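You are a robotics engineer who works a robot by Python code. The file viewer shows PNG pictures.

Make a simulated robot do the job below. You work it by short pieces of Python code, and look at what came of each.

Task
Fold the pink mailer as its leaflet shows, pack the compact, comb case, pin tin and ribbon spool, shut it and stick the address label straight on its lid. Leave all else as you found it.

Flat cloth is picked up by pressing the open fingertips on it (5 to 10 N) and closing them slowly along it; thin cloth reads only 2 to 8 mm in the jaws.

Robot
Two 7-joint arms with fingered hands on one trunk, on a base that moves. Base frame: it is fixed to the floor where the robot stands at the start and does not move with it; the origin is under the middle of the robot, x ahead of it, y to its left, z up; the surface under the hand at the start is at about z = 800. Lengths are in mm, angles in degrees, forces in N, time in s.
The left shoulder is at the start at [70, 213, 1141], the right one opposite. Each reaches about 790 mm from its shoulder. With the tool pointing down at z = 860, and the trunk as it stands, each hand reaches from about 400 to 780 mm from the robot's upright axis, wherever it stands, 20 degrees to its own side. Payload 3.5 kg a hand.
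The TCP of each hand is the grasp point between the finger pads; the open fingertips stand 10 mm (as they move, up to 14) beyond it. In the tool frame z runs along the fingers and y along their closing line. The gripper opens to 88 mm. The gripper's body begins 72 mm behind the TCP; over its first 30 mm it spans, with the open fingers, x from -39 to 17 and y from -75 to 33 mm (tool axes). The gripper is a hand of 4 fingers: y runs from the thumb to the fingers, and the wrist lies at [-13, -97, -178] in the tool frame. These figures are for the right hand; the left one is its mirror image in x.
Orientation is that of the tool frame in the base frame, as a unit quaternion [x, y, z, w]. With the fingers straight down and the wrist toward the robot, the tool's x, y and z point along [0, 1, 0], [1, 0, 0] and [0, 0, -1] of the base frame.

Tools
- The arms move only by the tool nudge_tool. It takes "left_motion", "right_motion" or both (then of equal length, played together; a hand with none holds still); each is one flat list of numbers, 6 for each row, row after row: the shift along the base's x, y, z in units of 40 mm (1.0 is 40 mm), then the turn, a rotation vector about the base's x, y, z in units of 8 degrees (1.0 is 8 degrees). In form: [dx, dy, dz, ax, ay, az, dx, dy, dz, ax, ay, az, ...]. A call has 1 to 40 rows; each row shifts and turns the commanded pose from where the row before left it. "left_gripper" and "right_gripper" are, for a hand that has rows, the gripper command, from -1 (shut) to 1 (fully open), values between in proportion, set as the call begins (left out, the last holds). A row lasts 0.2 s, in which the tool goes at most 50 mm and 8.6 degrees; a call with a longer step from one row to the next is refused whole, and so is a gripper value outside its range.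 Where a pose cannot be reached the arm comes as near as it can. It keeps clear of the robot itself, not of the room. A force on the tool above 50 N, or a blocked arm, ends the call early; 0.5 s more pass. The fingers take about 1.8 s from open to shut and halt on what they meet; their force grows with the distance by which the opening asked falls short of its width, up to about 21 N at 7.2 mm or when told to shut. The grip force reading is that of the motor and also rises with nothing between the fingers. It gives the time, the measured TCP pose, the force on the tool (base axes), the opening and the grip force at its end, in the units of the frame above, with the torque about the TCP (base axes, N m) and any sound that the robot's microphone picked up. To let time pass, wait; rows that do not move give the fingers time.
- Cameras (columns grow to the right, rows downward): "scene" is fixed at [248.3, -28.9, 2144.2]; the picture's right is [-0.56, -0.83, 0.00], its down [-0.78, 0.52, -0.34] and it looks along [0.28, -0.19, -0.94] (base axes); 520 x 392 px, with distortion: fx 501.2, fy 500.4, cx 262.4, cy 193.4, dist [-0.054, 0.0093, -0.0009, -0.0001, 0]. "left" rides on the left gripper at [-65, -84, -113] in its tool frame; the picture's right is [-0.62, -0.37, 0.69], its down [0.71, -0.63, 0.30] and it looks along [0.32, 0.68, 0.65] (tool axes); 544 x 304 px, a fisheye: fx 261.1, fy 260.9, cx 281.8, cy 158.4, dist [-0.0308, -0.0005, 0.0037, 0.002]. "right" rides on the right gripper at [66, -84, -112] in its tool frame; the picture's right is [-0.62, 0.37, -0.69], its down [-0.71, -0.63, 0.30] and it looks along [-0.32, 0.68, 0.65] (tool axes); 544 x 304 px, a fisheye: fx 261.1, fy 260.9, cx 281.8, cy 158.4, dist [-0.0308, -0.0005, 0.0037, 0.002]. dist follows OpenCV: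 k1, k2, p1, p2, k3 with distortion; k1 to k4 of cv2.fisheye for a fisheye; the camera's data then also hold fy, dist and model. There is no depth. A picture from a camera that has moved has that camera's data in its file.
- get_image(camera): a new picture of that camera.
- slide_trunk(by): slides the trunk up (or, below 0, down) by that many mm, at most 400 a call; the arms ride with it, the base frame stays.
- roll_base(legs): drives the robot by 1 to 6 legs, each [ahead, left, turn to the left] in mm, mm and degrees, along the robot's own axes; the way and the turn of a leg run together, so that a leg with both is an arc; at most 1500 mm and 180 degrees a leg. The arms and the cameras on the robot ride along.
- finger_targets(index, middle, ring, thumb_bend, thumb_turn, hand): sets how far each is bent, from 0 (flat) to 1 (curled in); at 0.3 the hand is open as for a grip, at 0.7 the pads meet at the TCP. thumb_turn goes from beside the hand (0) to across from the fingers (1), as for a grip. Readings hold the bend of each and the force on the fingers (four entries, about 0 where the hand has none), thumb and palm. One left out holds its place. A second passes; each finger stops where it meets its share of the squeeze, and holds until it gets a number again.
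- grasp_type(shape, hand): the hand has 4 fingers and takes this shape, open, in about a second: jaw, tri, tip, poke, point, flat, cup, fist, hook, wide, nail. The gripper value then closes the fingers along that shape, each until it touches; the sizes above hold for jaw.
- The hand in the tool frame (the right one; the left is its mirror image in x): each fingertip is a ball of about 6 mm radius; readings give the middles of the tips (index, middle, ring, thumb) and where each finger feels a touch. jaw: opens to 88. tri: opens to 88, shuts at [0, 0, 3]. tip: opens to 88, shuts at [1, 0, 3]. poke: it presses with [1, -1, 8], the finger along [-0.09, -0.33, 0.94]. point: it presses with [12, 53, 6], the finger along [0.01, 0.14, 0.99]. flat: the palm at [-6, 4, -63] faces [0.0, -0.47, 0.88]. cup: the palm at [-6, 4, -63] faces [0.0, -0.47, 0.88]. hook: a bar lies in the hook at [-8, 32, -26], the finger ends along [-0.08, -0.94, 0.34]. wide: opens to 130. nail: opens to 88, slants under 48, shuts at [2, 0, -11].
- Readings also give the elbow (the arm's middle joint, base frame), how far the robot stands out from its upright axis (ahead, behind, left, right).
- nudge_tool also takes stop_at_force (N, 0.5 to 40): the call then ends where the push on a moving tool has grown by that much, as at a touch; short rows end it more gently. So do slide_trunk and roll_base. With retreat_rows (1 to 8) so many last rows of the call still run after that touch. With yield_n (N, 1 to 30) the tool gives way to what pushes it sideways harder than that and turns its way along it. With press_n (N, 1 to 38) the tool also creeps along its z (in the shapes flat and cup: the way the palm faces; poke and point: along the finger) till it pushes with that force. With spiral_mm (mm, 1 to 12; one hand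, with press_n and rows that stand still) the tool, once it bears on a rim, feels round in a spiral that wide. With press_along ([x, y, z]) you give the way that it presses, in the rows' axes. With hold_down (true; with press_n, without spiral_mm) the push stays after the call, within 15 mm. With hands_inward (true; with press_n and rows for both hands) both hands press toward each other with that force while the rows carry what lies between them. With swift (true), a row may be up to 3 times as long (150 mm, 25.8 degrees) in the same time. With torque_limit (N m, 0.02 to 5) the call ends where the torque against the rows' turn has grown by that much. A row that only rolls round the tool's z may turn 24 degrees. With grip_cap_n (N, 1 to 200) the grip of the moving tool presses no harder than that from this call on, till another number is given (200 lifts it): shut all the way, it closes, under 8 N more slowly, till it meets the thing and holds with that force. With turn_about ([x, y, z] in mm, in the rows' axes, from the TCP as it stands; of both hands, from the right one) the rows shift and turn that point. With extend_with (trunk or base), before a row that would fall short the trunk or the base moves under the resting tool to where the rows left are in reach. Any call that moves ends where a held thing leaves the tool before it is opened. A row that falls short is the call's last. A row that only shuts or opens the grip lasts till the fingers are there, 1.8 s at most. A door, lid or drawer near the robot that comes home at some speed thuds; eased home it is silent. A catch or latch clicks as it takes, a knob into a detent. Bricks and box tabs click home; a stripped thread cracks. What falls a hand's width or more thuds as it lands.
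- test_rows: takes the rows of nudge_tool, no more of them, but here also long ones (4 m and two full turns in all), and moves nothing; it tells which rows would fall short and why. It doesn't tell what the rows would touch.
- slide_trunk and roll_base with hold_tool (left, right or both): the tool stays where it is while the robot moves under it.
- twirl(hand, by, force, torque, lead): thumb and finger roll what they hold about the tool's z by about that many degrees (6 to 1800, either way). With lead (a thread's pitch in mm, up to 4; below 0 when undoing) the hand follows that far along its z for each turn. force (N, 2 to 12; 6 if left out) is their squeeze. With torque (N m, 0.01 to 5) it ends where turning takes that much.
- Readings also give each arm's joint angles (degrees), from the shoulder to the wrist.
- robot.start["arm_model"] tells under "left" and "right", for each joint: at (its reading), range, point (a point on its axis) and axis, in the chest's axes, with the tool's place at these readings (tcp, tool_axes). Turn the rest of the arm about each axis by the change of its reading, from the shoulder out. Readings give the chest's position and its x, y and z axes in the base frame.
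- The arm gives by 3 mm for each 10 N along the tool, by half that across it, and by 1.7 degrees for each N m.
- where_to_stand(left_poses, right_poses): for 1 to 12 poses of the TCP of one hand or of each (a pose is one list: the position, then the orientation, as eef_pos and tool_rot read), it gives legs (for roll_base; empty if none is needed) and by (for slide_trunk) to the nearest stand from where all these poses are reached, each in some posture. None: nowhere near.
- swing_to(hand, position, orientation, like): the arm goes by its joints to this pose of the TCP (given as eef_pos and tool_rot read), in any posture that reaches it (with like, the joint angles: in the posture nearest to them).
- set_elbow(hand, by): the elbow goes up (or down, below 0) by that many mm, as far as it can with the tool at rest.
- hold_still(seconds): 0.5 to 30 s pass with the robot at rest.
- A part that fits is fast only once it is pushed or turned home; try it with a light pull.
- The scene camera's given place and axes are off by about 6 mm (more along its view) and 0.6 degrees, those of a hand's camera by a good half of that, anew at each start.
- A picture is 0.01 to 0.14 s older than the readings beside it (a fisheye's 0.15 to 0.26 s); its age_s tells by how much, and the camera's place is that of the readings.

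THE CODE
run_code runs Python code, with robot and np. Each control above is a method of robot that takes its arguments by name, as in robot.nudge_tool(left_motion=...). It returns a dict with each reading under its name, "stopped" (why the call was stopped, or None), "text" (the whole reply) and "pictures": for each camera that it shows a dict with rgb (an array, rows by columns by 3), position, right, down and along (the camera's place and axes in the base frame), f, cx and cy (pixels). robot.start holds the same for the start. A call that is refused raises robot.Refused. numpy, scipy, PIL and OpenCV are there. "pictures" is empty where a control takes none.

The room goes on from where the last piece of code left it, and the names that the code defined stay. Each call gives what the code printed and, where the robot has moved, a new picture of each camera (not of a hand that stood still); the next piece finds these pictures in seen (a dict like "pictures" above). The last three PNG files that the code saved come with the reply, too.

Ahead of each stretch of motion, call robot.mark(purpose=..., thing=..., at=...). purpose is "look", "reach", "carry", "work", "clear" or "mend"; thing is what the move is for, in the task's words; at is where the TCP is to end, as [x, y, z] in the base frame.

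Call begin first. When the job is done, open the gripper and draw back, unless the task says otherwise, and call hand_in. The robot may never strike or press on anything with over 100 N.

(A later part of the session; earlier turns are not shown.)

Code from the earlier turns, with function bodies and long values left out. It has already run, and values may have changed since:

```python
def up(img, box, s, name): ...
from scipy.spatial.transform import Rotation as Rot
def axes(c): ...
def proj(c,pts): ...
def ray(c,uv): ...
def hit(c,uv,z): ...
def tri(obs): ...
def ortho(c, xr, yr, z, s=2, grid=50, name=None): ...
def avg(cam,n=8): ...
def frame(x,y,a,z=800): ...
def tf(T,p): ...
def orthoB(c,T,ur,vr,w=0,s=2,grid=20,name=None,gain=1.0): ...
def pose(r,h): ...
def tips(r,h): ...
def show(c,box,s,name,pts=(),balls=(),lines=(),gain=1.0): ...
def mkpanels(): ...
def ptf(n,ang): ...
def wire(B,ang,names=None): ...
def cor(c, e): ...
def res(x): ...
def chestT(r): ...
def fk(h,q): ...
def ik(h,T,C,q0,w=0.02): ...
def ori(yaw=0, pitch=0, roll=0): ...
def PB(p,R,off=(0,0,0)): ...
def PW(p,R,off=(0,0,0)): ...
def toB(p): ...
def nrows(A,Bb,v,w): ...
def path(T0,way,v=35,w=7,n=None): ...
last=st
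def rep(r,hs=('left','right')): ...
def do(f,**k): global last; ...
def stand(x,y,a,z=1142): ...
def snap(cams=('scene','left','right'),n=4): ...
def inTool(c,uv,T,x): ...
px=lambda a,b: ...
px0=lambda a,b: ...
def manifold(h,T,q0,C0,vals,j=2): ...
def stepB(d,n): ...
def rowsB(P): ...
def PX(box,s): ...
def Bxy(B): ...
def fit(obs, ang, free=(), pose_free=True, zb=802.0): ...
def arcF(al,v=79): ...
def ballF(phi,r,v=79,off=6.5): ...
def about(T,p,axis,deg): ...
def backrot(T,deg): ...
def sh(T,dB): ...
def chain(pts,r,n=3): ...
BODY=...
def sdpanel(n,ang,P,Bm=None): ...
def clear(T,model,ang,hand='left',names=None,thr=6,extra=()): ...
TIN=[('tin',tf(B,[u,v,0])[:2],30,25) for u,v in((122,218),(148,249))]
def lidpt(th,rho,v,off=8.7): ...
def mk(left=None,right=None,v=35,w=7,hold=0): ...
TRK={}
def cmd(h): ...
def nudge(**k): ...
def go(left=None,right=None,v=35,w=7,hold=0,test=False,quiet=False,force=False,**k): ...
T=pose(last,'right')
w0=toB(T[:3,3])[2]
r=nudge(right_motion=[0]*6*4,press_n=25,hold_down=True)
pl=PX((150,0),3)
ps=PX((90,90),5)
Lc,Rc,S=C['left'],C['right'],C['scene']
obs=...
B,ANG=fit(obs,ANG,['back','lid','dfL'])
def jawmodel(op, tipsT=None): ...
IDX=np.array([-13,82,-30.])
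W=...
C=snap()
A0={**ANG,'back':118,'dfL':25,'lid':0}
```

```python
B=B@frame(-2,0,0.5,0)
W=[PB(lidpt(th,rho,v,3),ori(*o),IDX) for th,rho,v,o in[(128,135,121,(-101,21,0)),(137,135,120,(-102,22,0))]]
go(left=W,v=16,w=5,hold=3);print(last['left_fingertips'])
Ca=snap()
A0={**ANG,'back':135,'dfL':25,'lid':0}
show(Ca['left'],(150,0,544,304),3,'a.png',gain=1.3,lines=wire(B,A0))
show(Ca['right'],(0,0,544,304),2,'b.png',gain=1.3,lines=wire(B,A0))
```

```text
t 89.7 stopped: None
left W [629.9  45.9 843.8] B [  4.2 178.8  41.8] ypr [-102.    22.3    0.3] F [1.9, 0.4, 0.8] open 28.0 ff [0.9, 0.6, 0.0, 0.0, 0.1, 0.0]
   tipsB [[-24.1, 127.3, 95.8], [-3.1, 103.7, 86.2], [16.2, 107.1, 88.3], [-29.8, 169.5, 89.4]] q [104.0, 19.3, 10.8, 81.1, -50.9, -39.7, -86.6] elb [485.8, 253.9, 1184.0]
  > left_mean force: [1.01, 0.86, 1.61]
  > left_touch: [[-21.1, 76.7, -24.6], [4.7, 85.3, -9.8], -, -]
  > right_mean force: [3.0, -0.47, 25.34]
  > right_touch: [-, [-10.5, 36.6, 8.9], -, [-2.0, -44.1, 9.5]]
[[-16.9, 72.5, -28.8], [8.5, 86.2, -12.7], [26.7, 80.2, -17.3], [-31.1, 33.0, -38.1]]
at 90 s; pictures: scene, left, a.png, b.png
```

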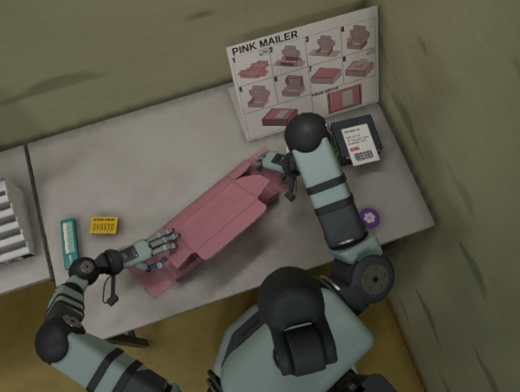

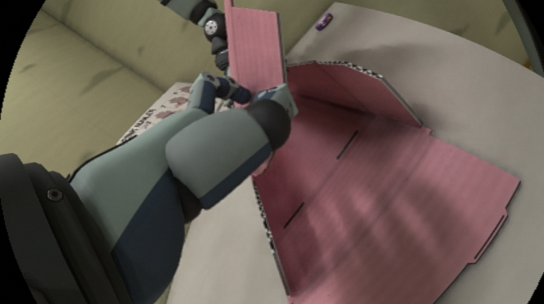

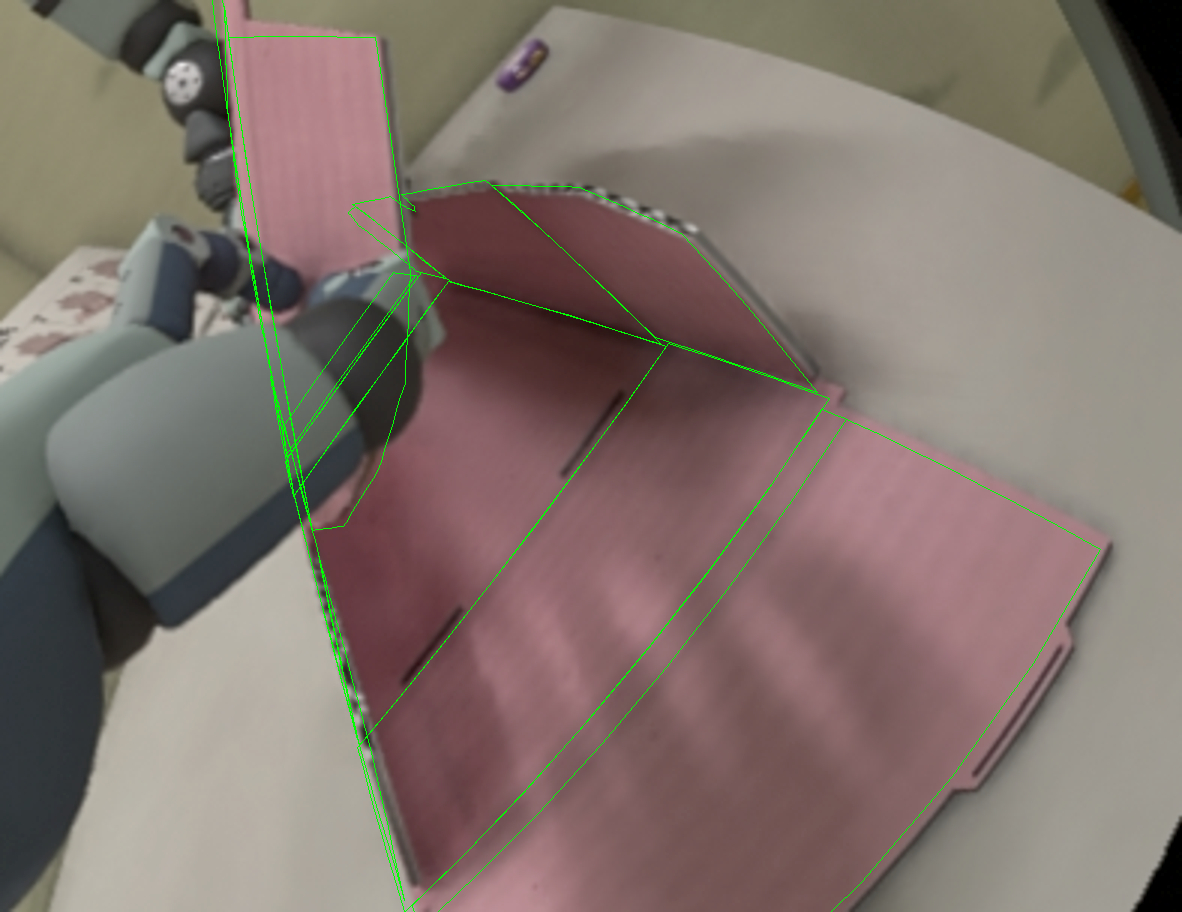

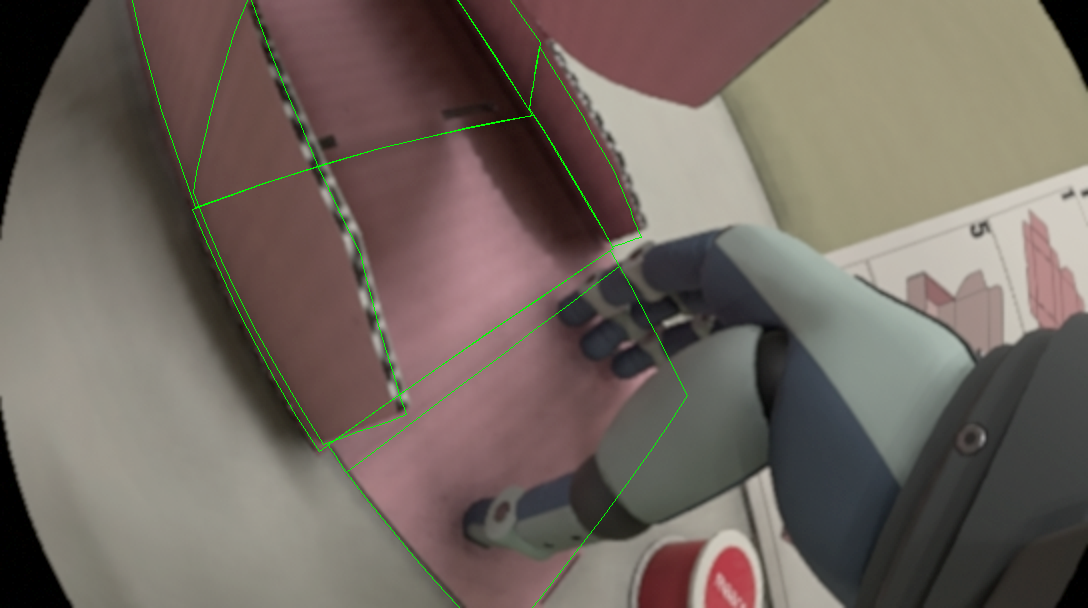

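```python
W=[PB(lidpt(th,rho,v,3),ori(*o),IDX) for th,rho,v,o in[(122,135,123,(-100,22,0)),(104,135,128,(-96,22,0)),(88,133,135,(-92,23,0)),(82,125,165,(-90,25,0)),(82,110,200,(-88,27,0))]]
robot.mark(purpose='clear',thing='pink mailer back wall',at=W[-1][:3,3].round().tolist())
go(left=W,v=28,w=6)
robot.mark(purpose='reach',thing='pink mailer back left ear',at=tf(B,[90,205,20]).round().tolist())
r=do(robot.grasp_type,shape='point',hand='left');rep(r,['left']);print(r['left_fingertips'],r['left_bend'])
C=snap()
A0={**ANG,'back':90,'dfL':20,'lid':0}
show(C['left'],(100,0,544,304),3,'a.png',gain=1.3,lines=wire(B,A0))
show(C['right'],(0,0,544,304),2,'b.png',gain=1.3,lines=wire(B,A0))
show(C['scene'],(70,90,320,310),5,'c.png',lines=wire(B,A0),gain=1.3);
```

```text
t 91.6 stopped: None
left W [717.7 141.4 851.3] B [103.9 261.8  49.3] ypr [-88.3  27.    0.4] F [0.0, 0.3, 0.1] open 23.3 ff [0.0, 0.0, 0.0, 0.0, 0.1, 0.1]
   tipsB [[86.8, 213.7, 105.1], [114.4, 191.6, 99.6], [132.4, 199.0, 101.2], [73.0, 248.6, 98.0]] q [85.5, 30.8, 33.7, 47.7, -52.4, -57.5, -72.1] elb [461.3, 295.6, 1103.1]
  > right_touch: [-, [-10.8, 36.9, 8.8], -, [-2.6, -43.3, 8.9]]
t 92.5 stopped: None
left W [717.8 141.2 851.6] B [104.  261.6  49.6] ypr [-88.3  27.    0.4] F [0.2, -0.4, 0.3] open 0.0 ff [0.0, 0.1, 0.0, 0.0, 0.0, 0.0]
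   tipsB [[92.5, 213.5, 74.9], [111.0, 288.1, 84.8], [123.9, 291.7, 88.2], [89.1, 248.9, 82.0]] q [85.6, 30.8, 33.7, 47.7, -52.4, -57.5, -72.1] elb [461.3, 295.6, 1103.1]
  > right_touch: [-, [-11.2, 37.6, 8.8], -, [-1.9, -44.1, 9.0]]
[[-12.9, 54.0, -1.0], [8.1, -7.5, -43.2], [21.1, -8.8, -47.7], [-15.1, 25.6, -23.4]] [0.28, 0.96, 0.96, 1.0, 0.62]
at 92 s; pictures: scene, left, a.png, b.png, c.png
```

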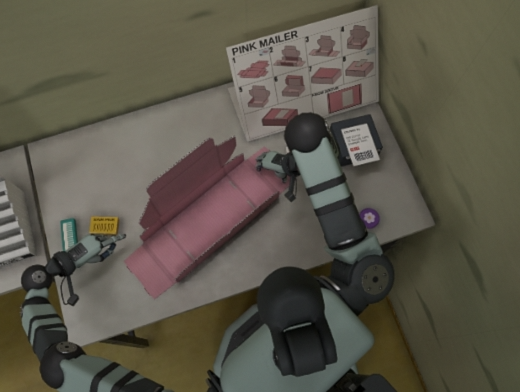

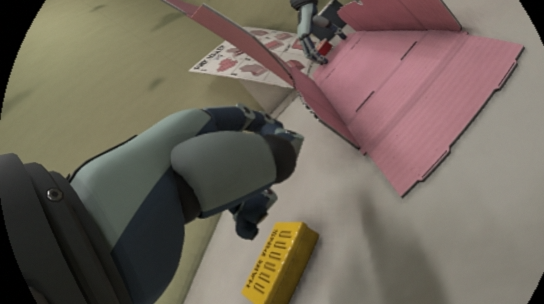

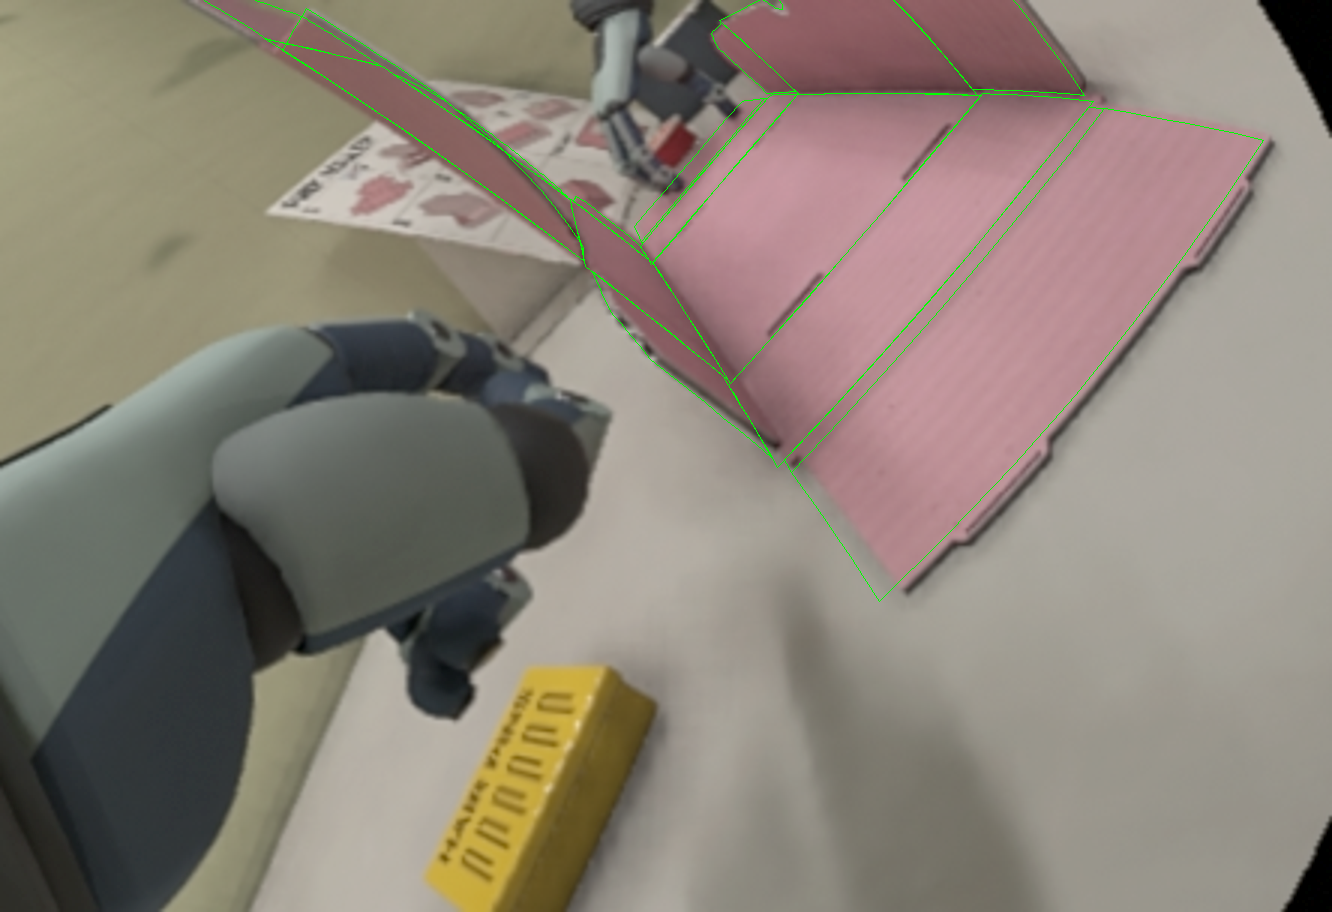

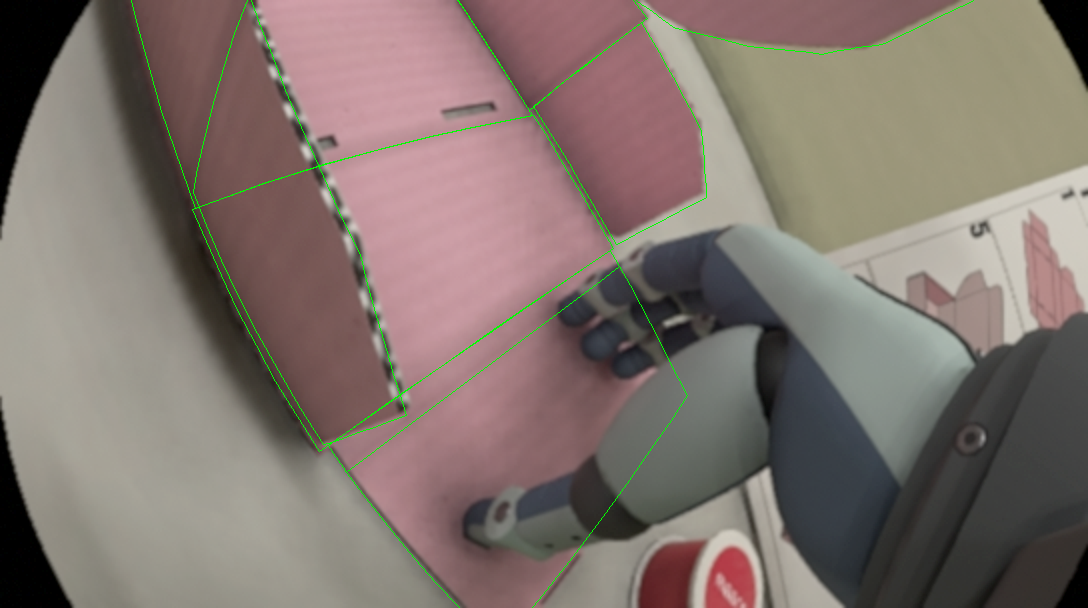

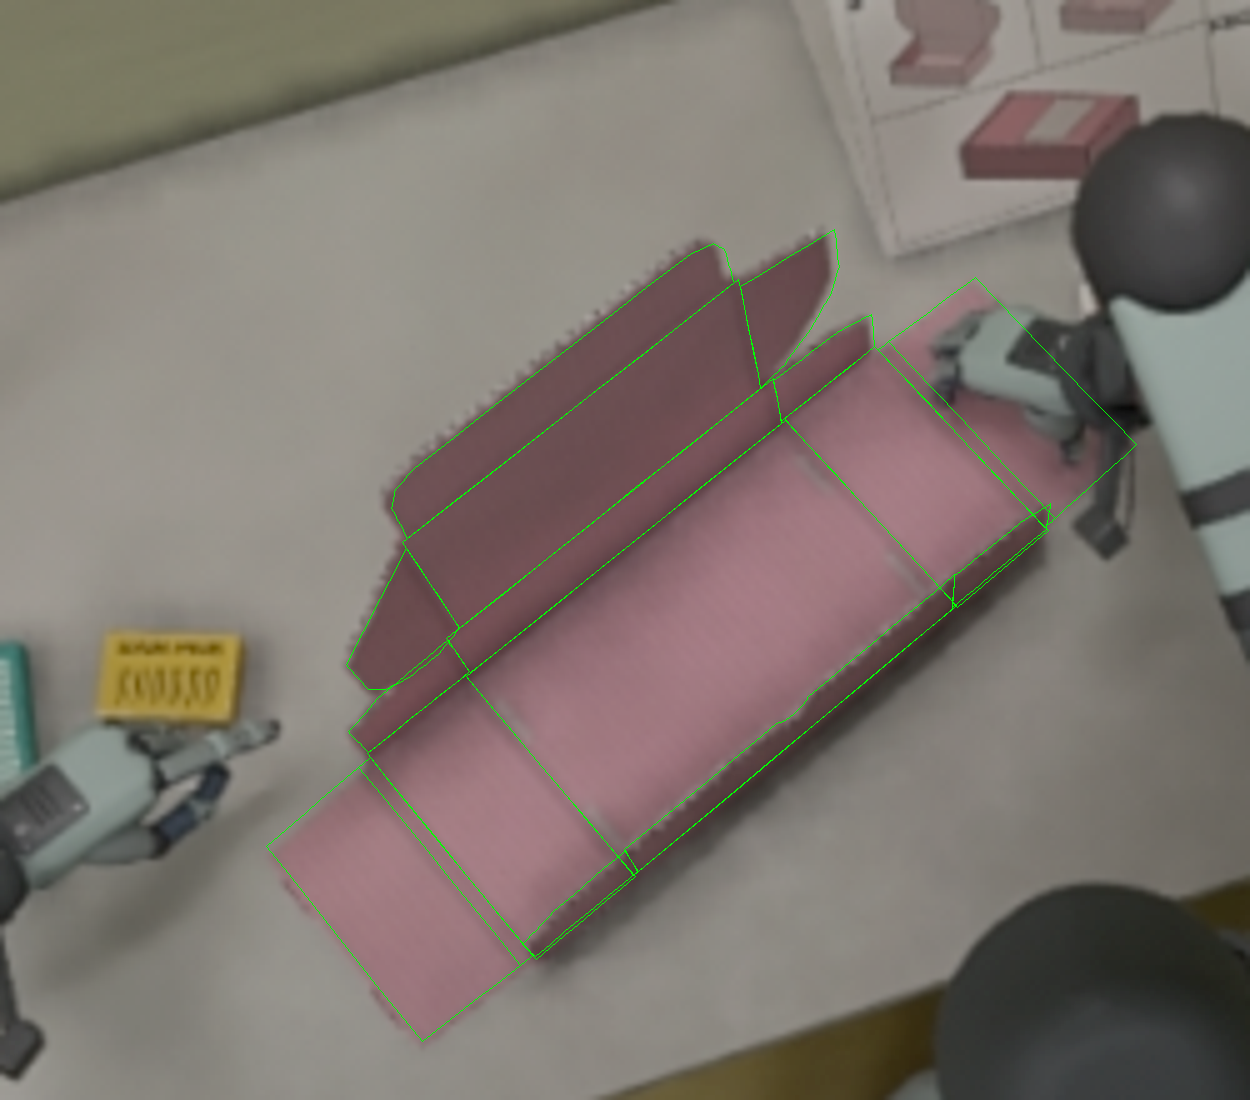

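```python
B=B@frame(0.5,1.5,0,0)
ANG={'front':88,'back':89.5,'dfL':18}
POINT={'index':chain([(-6,27,-52),(-9,45,-30),(-11,51.5,-13),(-12.9,54,-1)],6.3),'fist':chain([(9,28,-54),(8,25,-26),(8,3,-27),(8,-7.5,-43)],7)+chain([(24,25,-54),(22,22,-28),(21,2,-30),(21,-9,-48)],7),
'thumb':chain([(-22,-14,-38),(-23,9,-25),(-15,25.6,-23.4)],8)+chain([(-8,-28,-80),(-18,-19,-50)],14),**BODY}
PT=np.array([-12.9,54,-1.])
def earpt(n,phi,r,h,off=8.7,ang=None):
    s=1 if n[-1]=='L' else -1;sg=1 if n[0]=='b' else -1
    return tf(ptf(n,{**(ang or ANG),n:phi}),[sg*(74.1+h),s*(112.6+r),1-off])
def chk(hand,plan,model,off,q=None,extra=TIN,thr=6):
    q=np.array(last[hand+'_joint angles']) if q is None else q;W=[]
    for a,p,o in plan:
        T=PB(p,ori(*o),off);q,e,pp=ik(hand,T,chestT(last),q);W.append(T)
        print(a,np.round(p),o,q.round(),round(e,1),clear(T,model,{**ANG,**a},hand,extra=extra,thr=thr))
    return W
n='beL'
plan=[({n:0},(92,185,45),(-86,20,0)),({n:0},earpt(n,0,52,32,14),(-84,15,0))]+[({n:a},earpt(n,a,52,32,8),(y,p,0)) for a,y,p in[(10,-82,14),(30,-78,14),(50,-72,14),(70,-66,14),(90,-60,14),(110,-54,12),(124,-50,10),(137,-48,8)]]
WE=chk('left',plan,POINT,PT)
n='feL';A2={'beL':90}
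plan=[({**A2},(10,135,40),(-55,10,0)),({**A2},(-30,205,50),(-65,12,0)),({**A2},(-85,205,45),(-72,14,0)),({n:0,**A2},earpt(n,0,52,32,14),(-72,14,0))]+[({n:a,**A2},earpt(n,a,52,32,8),(y,p,0)) for a,y,p in[(10,-72,14),(30,-72,14),(50,-72,14),(70,-74,14),(90,-78,14),(110,-80,12),(124,-82,10),(137,-84,8)]]
WF=chk('left',plan,POINT,PT)
go(left=WE+WF,test=True)
```

```text
{'beL': 0} [ 92 185  45] (-86, 20, 0) [ 91.  25.  23.  55. -46. -46. -75.] 0.0 []
{'beL': 0} [ 88. 165.  33.] (-84, 15, 0) [ 97.  21.  17.  64. -41. -37. -76.] 0.0 ['index/beL:5o']
{'beL': 10} [ 73. 165.  33.] (-82, 14, 0) [102.  21.  13.  73. -39. -31. -79.] 0.0 ['index/beL:-1o']
{'beL': 30} [ 55. 162.  33.] (-78, 14, 0) [106.  22.  10.  84. -38. -22. -81.] 0.0 ['index/beL:-1o']
{'beL': 50} [ 40. 152.  33.] (-72, 14, 0) [110.  22.   9.  95. -35. -11. -82.] 0.0 ['index/beL:-1o']
{'beL': 70} [ 28. 138.  33.] (-66, 14, 0) [112.  21.  10. 103. -33.  -0. -81.] 0.0 ['index/beL:-1o']
{'beL': 90} [ 22. 121.  33.] (-60, 14, 0) [112.  20.  12. 110. -31.  10. -79.] 0.0 ['index/beL:-1o']
{'beL': 110} [ 23. 102.  33.] (-54, 12, 0) [113.  16.  15. 113. -25.  20. -71.] 0.0 ['index/beL:-1o']
{'beL': 124} [27. 90. 33.] (-50, 10, 0) [115.  13.  18. 114. -18.  24. -63.] 0.0 ['index/beL:-1o']
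{'beL': 137} [33. 80. 33.] (-48, 8, 0) [116.  10.  21. 113. -13.  24. -56.] 0.0 ['index/beL:-1o']
{'beL': 90} [ 10 135  40] (-55, 10, 0) [116.  25.  16. 117. -20.  15. -77.] 0.0 []
{'beL': 90} [-30 205  50] (-65, 12, 0) [122.  37.   4. 119. -27.  -3. -94.] 0.0 []
{'beL': 90} [-85 205  45] (-72, 14, 0) [ 122.   40.   -1.  124.  -30.   -6. -106.] 0.0 []
{'feL': 0, 'beL': 90} [-89. 165.  32.] (-72, 14, 0) [ 115.   35.    6.  125.  -30.    2. -105.] 0.0 ['index/feL:4o']
{'feL': 10, 'beL': 90} [-74. 165.  33.] (-72, 14, 0) [ 115.   34.    7.  122.  -30.   -0. -102.] 0.0 ['index/feL:-1o']
{'feL': 30, 'beL': 90} [-56. 162.  34.] (-72, 14, 0) [115.  33.   9. 118. -29.  -2. -99.] 0.0 ['index/feL:-1o']
{'feL': 50, 'beL': 90} [-41. 152.  34.] (-72, 14, 0) [114.  31.  11. 115. -28.  -2. -96.] 0.0 ['index/feL:-1o']
{'feL': 70, 'beL': 90} [-29. 138.  35.] (-74, 14, 0) [112.  28.  13. 111. -28.  -4. -94.] 0.0 ['index/feL:-1o']
{'feL': 90, 'beL': 90} [-23. 121.  35.] (-78, 14, 0) [111.  25.  16. 107. -27.  -8. -92.] 0.0 ['index/feL:-1o']
{'feL': 110, 'beL': 90} [-24. 102.  35.] (-80, 12, 0) [112.  21.  17. 106. -25.  -8. -90.] 0.0 ['index/feL:-1o']
{'feL': 124, 'beL': 90} [-28.  90.  35.] (-82, 10, 0) [113.  18.  18. 106. -23.  -8. -88.] 0.0 ['index/feL:-1o']
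{'feL': 137, 'beL': 90} [-34.  80.  34.] (-84, 8, 0) [114.  16.  19. 106. -21.  -9. -87.] 0.0 ['index/feL:-1o', 'fist/beL:3o']
18 every row is in reach
at 92 s; pictures: scene
```

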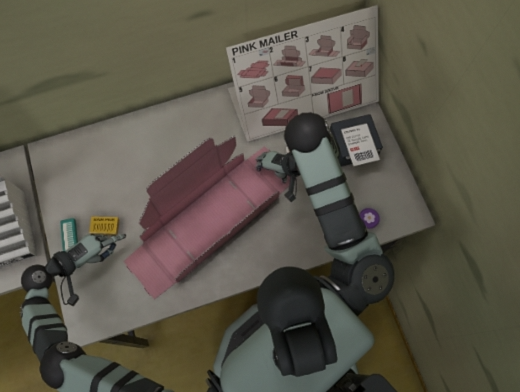

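```python
robot.mark(purpose='work',thing='pink mailer back left ear',at=WE[-1][:3,3].round().tolist())
go(left=WE[:2],v=30,quiet=True)
go(left=WE[2:],v=16,w=6,hold=2)
Ca=snap(('left',))
W=[PB(earpt('beL',115,52,32,9),ori(-53,11,0),PT),PB(earpt('beL',92,54,34,11),ori(-58,12,0),PT),PB((8,150,42),ori(-62,12,0),PT)]
go(left=W,v=25)
C=snap()
show(Ca['left'],(150,0,544,304),3,'a.png',gain=1.4,lines=wire(B,{**ANG,'beL':135},['beL','back','base','feL']))
show(C['left'],(150,0,544,304),3,'b.png',gain=1.4,lines=wire(B,{**ANG,'beL':90},['beL','back','base','feL']))
show(C['right'],(100,0,400,150),4,'c.png',gain=1.4,lines=wire(B,{**ANG,'beL':90},['beL','back','base','feL']));
```

```text
t 96.7 stopped: None
left W [638.1  -1.9 828.5] B [  5.5 128.8  26.5] ypr [-48.2   8.3  -0. ] F [-1.1, 0.0, 0.1] open 0.0 ff [0.9, 0.0, 0.1, 0.0, 0.0, 0.0]
   tipsB [[32.2, 82.1, 34.9], [2.8, 143.7, 74.0], [10.8, 154.5, 77.2], [8.9, 102.4, 53.4]] q [117.5, 7.8, 17.7, 114.6, -16.4, 25.0, -55.0] elb [486.3, 193.6, 1257.0]
  > left_mean force: [-0.73, 0.65, 0.42]
  > left_touch: [[-8.1, 58.9, 3.9], -, -, -]
  > right_mean force: [3.04, -0.02, 25.24]
  > right_touch: [-, [-10.8, 37.2, 8.5], -, [-2.8, -44.2, 9.5]]
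t 98.2 stopped: None
left W [616.3  69.1 831.5] B [ -6.7 202.1  29.5] ypr [-61.7  12.1   0.2] F [0.0, 0.5, -0.2] open 80.6 ff [0.1, 0.0, 0.0, 0.1, 0.0, 0.0]
   tipsB [[8.4, 151.4, 39.8], [-7.5, 219.9, 76.1], [2.7, 228.6, 79.1], [-10.5, 177.2, 57.7]] q [117.8, 20.7, 4.7, 113.9, -34.6, 6.7, -80.7] elb [465.1, 261.1, 1247.5]
  > right_touch: [-, [-10.1, 37.7, 9.2], -, [-1.9, -43.4, 9.2]]
at 98 s; pictures: scene, left, a.png, b.png, c.png
```

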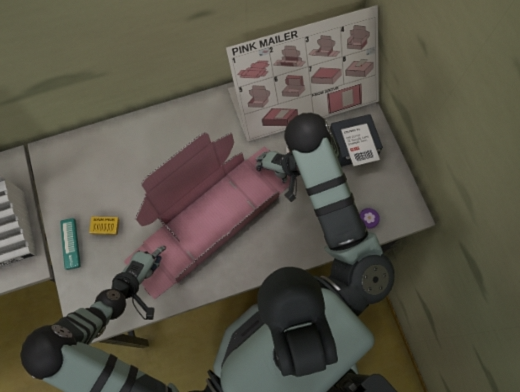

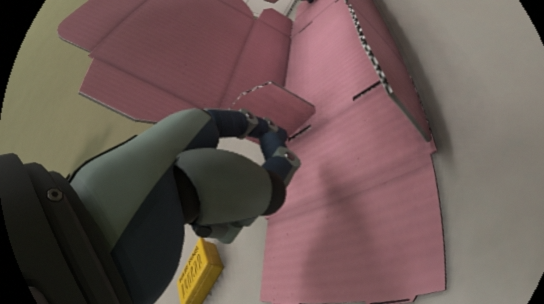

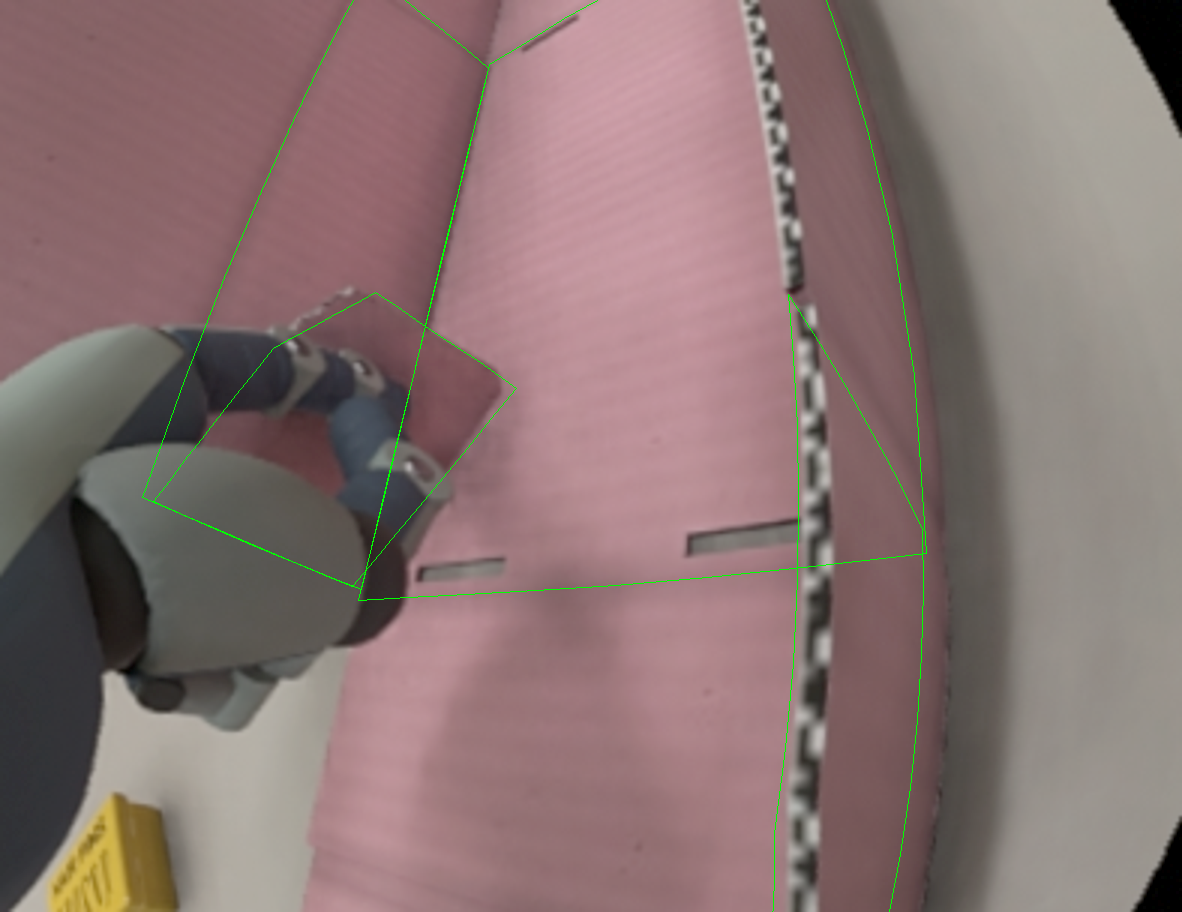

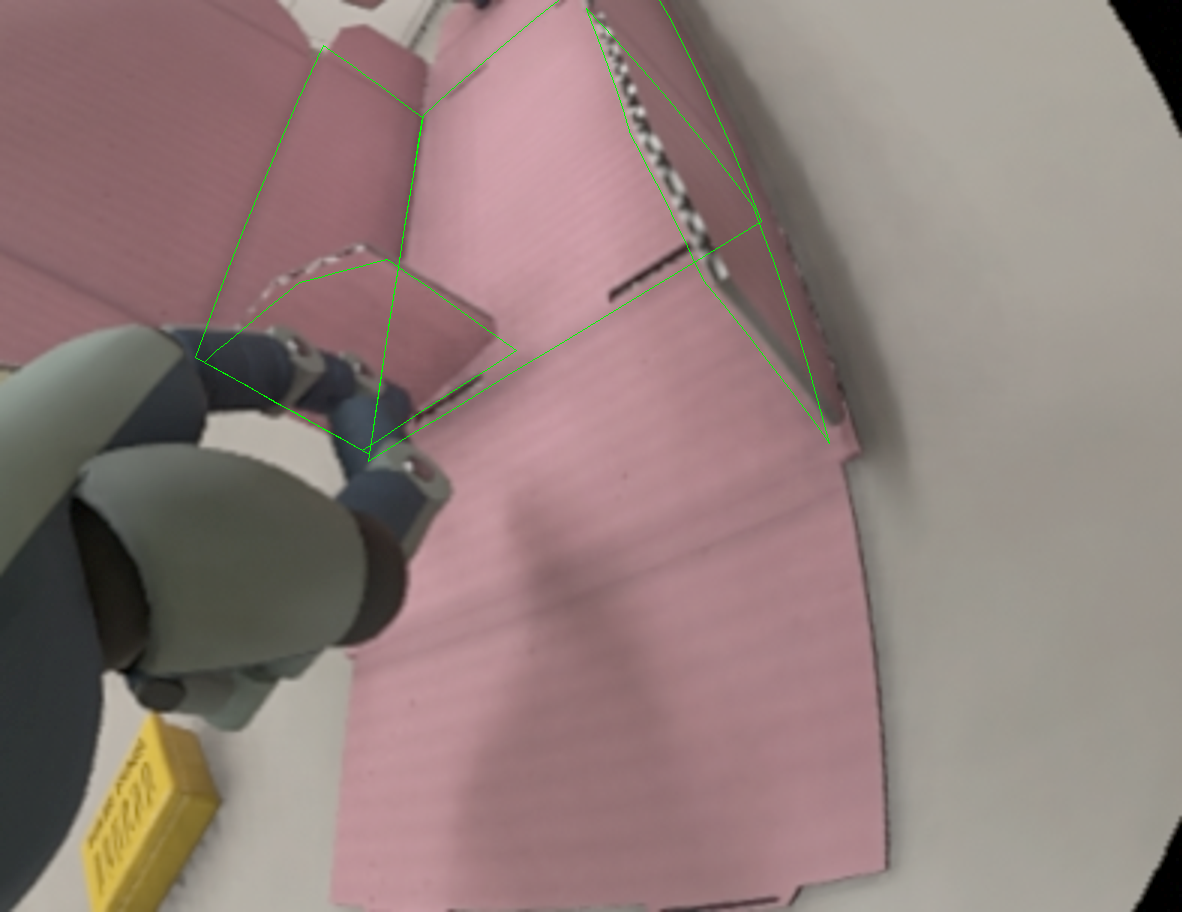

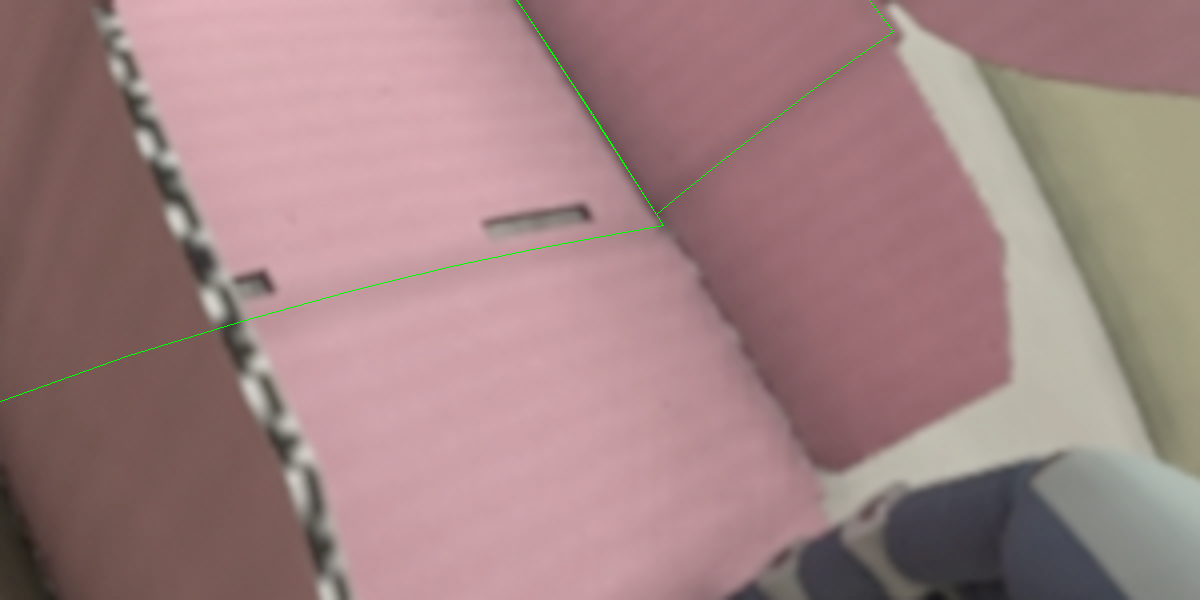

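```python
pl=PX((150,0),3);Lc=C['left']
_,ANG=fit([(Lc,pl(364,247),'beL',(125,185)),(Lc,pl(494,320),'beL',(83,185)),(Lc,pl(322,52),'back',(143.5,-114))],{**ANG,'beL':95},['beL','back'],False)
n='feL'
W1=[PB((-30,205,48),ori(-68,13,0),PT),PB((-88,203,40),ori(-74,14,0),PT),PB(earpt(n,0,52,33,15),ori(-74,14,0),PT)]
W2=[PB(earpt(n,a,52,h,8),ori(y,p,0),PT) for a,y,p,h in[(10,-74,14,33),(30,-74,14,33),(50,-76,14,33),(70,-80,14,34),(90,-85,14,35),(110,-90,12,37),(122,-93,10,38),(131,-95,8,38)]]
print(clear(W2[-1],POINT,{**ANG,'feL':130}))
robot.mark(purpose='work',thing='pink mailer front left ear',at=W2[-1][:3,3].round().tolist())
go(left=W1,v=32,quiet=True)
go(left=W2,v=16,w=6,hold=1)
W=[PB(earpt(n,110,52,38,9),ori(-90,11,0),PT),PB(earpt(n,88,52,42,11),ori(-85,12,0),PT),PB((-18,135,85),ori(-70,10,0),PT)]
go(left=W,v=25)
C=snap()
A0={**ANG,'feL':90}
show(C['left'],(150,0,544,304),3,'b.png',gain=1.4,lines=wire(B,A0,['beL','back','base','feL','front']))
show(C['scene'],(110,170,250,310),7,'c.png',lines=wire(B,A0),gain=1.3);
```

```text
pose [ 649.8 -130.3    7.6] {'beL': 93.9, 'back': 85.6} res [ 0.9 -0.5 -1.5  0.7 -1.4 -0.4]
['index/feL:-2o', 'fist/beL:2o']
t 103.2 stopped: None
left W [615.8   4.7 832.7] B [-15.7 138.3  30.7] ypr [-94.7   8.4   0.4] F [0.0, 0.7, 0.1] open 0.0 ff [0.6, 0.0, 0.0, 0.2, 0.0, 0.1]
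   tipsB [[-30.6, 86.0, 38.3], [-7.1, 150.6, 78.3], [6.1, 152.3, 81.5], [-32.7, 117.7, 57.5]] q [114.4, 8.4, 10.5, 97.8, -34.0, -19.7, -86.6] elb [493.3, 201.3, 1241.5]
  > left_touch: [[-15.5, 59.9, 4.5], -, -, -]
  > right_touch: [-, [-10.6, 37.2, 8.1], -, [-1.4, -44.5, 8.7]]
t 104.6 stopped: None
left W [600.2  54.8 875.9] B [-24.5 190.   73.9] ypr [-70.3   9.7   0. ] F [0.7, 0.5, 0.2] open 0.0 ff [0.0, 0.0, 0.0, 0.0, 0.1, 0.0]
   tipsB [[-18.3, 136.3, 82.4], [-21.8, 205.9, 121.1], [-10.4, 212.9, 124.2], [-31.6, 164.9, 101.3]] q [127.2, 18.3, 4.8, 117.8, -31.4, -1.7, -80.3] elb [452.2, 248.5, 1292.6]
  > right_touch: [-, [-10.9, 37.2, 8.7], -, [-1.9, -43.5, 9.0]]
at 105 s; pictures: scene, left, b.png, c.png
```

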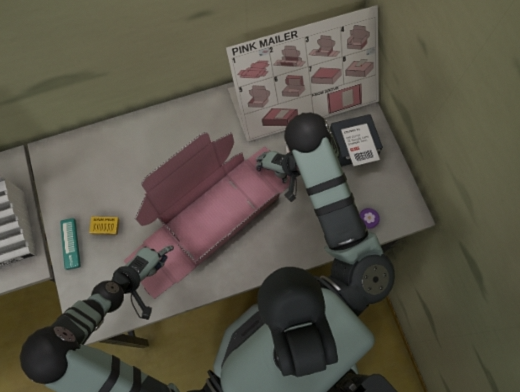

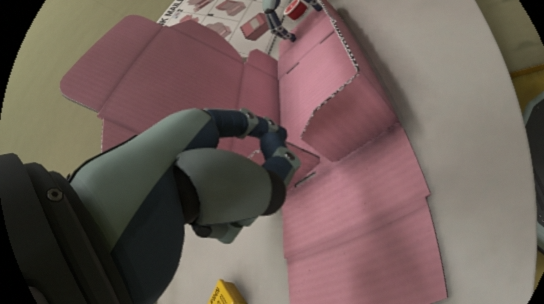

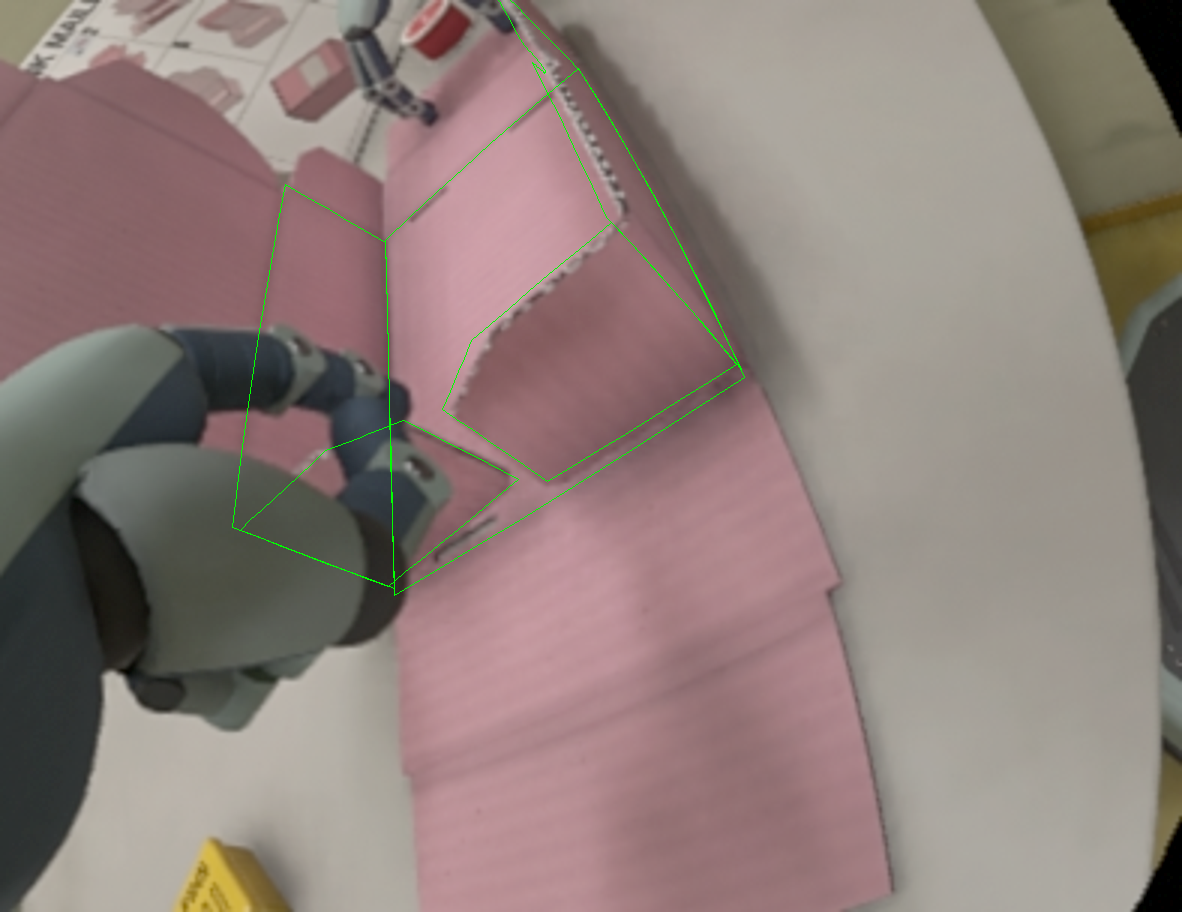

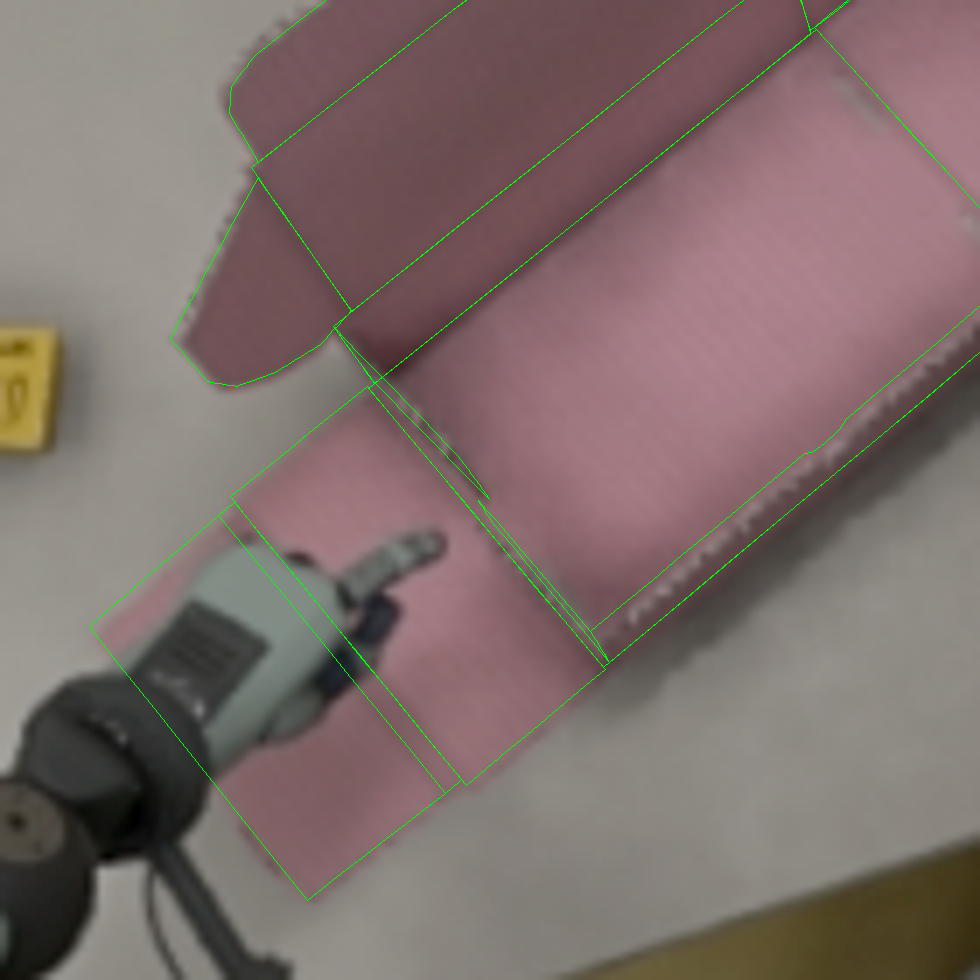

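```python
ANG.update(feL=89,front=86)
TLh=PB((-5,35,11),ori(-50,1.5,0))
print(clear(TLh,jawmodel(45),ANG,thr=12))
robot.mark(purpose='reach',thing='pink mailer base (hold down)',at=TLh[:3,3].round().tolist())
go(left=PB((-20,120,100),ori(-60,5,0)),v=35,quiet=True)
do(robot.grasp_type,shape='jaw',hand='left')
go(left=[PB((-8,45,95),ori(-52,2,0)),PB((-5,35,70),ori(-50,1.5,0)),PB((-5,35,14),ori(-50,1.5,0))],v=22,left_gripper=0.02)
r=nudge(left_motion=[0]*6*6,press_n=22,hold_down=True);rep(r,['left'])
T=cmd('right');robot.mark(purpose='reach',thing='pink mailer front right ear',at=tf(B,[-90,-215,30]).round().tolist())
go(right=[sh(T,(0,0,25)),PB((-30,-235,70),ori(40,8,0))],v=25)
r=do(robot.grasp_type,shape='point',hand='right');print(r['right_fingertips'])
C=snap()
show(C['right'],(0,0,544,304),2,'b.png',gain=1.3,lines=wire(B,ANG))
show(C['scene'],(90,90,320,310),5,'c.png',lines=wire(B,ANG),gain=1.3);
```

```text
['index/base:2i', 'index/table:4', 'middle/base:2i', 'middle/table:4', 'ring/base:5i', 'ring/table:7', 'thumb/base:1i', 'thumb/table:3']
t 108.7 stopped: None
left W [640.  -95.  815.2] B [-5.  36.3 13.2] ypr [-50.    1.8  -0.3] F [-0.6, 0.6, 0.3] open 45.6 ff [0.0, 0.1, 0.0, 0.1, 0.0, 0.0]
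   tipsB [[10.0, 10.8, 10.1], [20.6, 19.6, 9.9], [31.4, 29.0, 14.3], [-23.7, 59.4, 9.7]] q [117.4, -11.1, 25.9, 104.1, -2.5, 19.1, -33.7] elb [498.0, 92.7, 1252.5]
  > right_touch: [-, [-11.2, 37.7, 8.8], -, [-1.4, -43.8, 9.0]]
t 110.3 stopped: None
left W [640.9 -96.5 813. ] B [-4.3 34.7 11. ] ypr [-50.    0.9  -0.4] F [-2.8, 0.9, 21.4] open 46.6 ff [0.0, 0.0, 0.0, 0.1, 21.9, 0.1]
   tipsB [[10.6, 9.3, 7.5], [21.3, 18.0, 7.2], [32.1, 27.4, 11.6], [-23.1, 57.8, 7.9]] q [116.8, -11.6, 25.8, 102.6, -2.1, 17.6, -33.2] elb [497.9, 95.8, 1248.9]
  > left_mean force: [-0.91, 0.5, 17.94]
  > left_touch: [-, -, -, [-2.5, -34.7, 10.0]]
  > right_mean force: [3.56, 0.07, 24.75]
  > right_touch: [-, [-10.6, 37.7, 9.1], -, [-0.9, -44.1, 9.0]]
t 111.7 stopped: None
right W [ 650.5 -368.1  868.8] B [ -30.8 -235.8   66.8] ypr [40.   7.   0.3] F [-0.5, 0.4, -0.7] open 68.7 ff [0.0, 0.0, 0.0, 0.0, 0.0, 0.0]
   tipsB [[-3.0, -206.5, 68.9], [6.5, -217.1, 68.4], [14.0, -227.5, 71.8], [-61.7, -261.5, 59.2]] q [125.5, 22.6, -40.8, 112.3, -64.3, 0.5, -72.0] elb [524.2, -396.9, 1282.4]
  > left_touch: [-, -, -, [-2.7, -33.9, 9.6]]
[[12.3, 54.6, 0.3], [-8.4, -6.1, -46.1], [-21.2, -7.9, -49.3], [16.9, 27.2, -21.8]]
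at 113 s; pictures: scene, right, left, b.png, c.png
```

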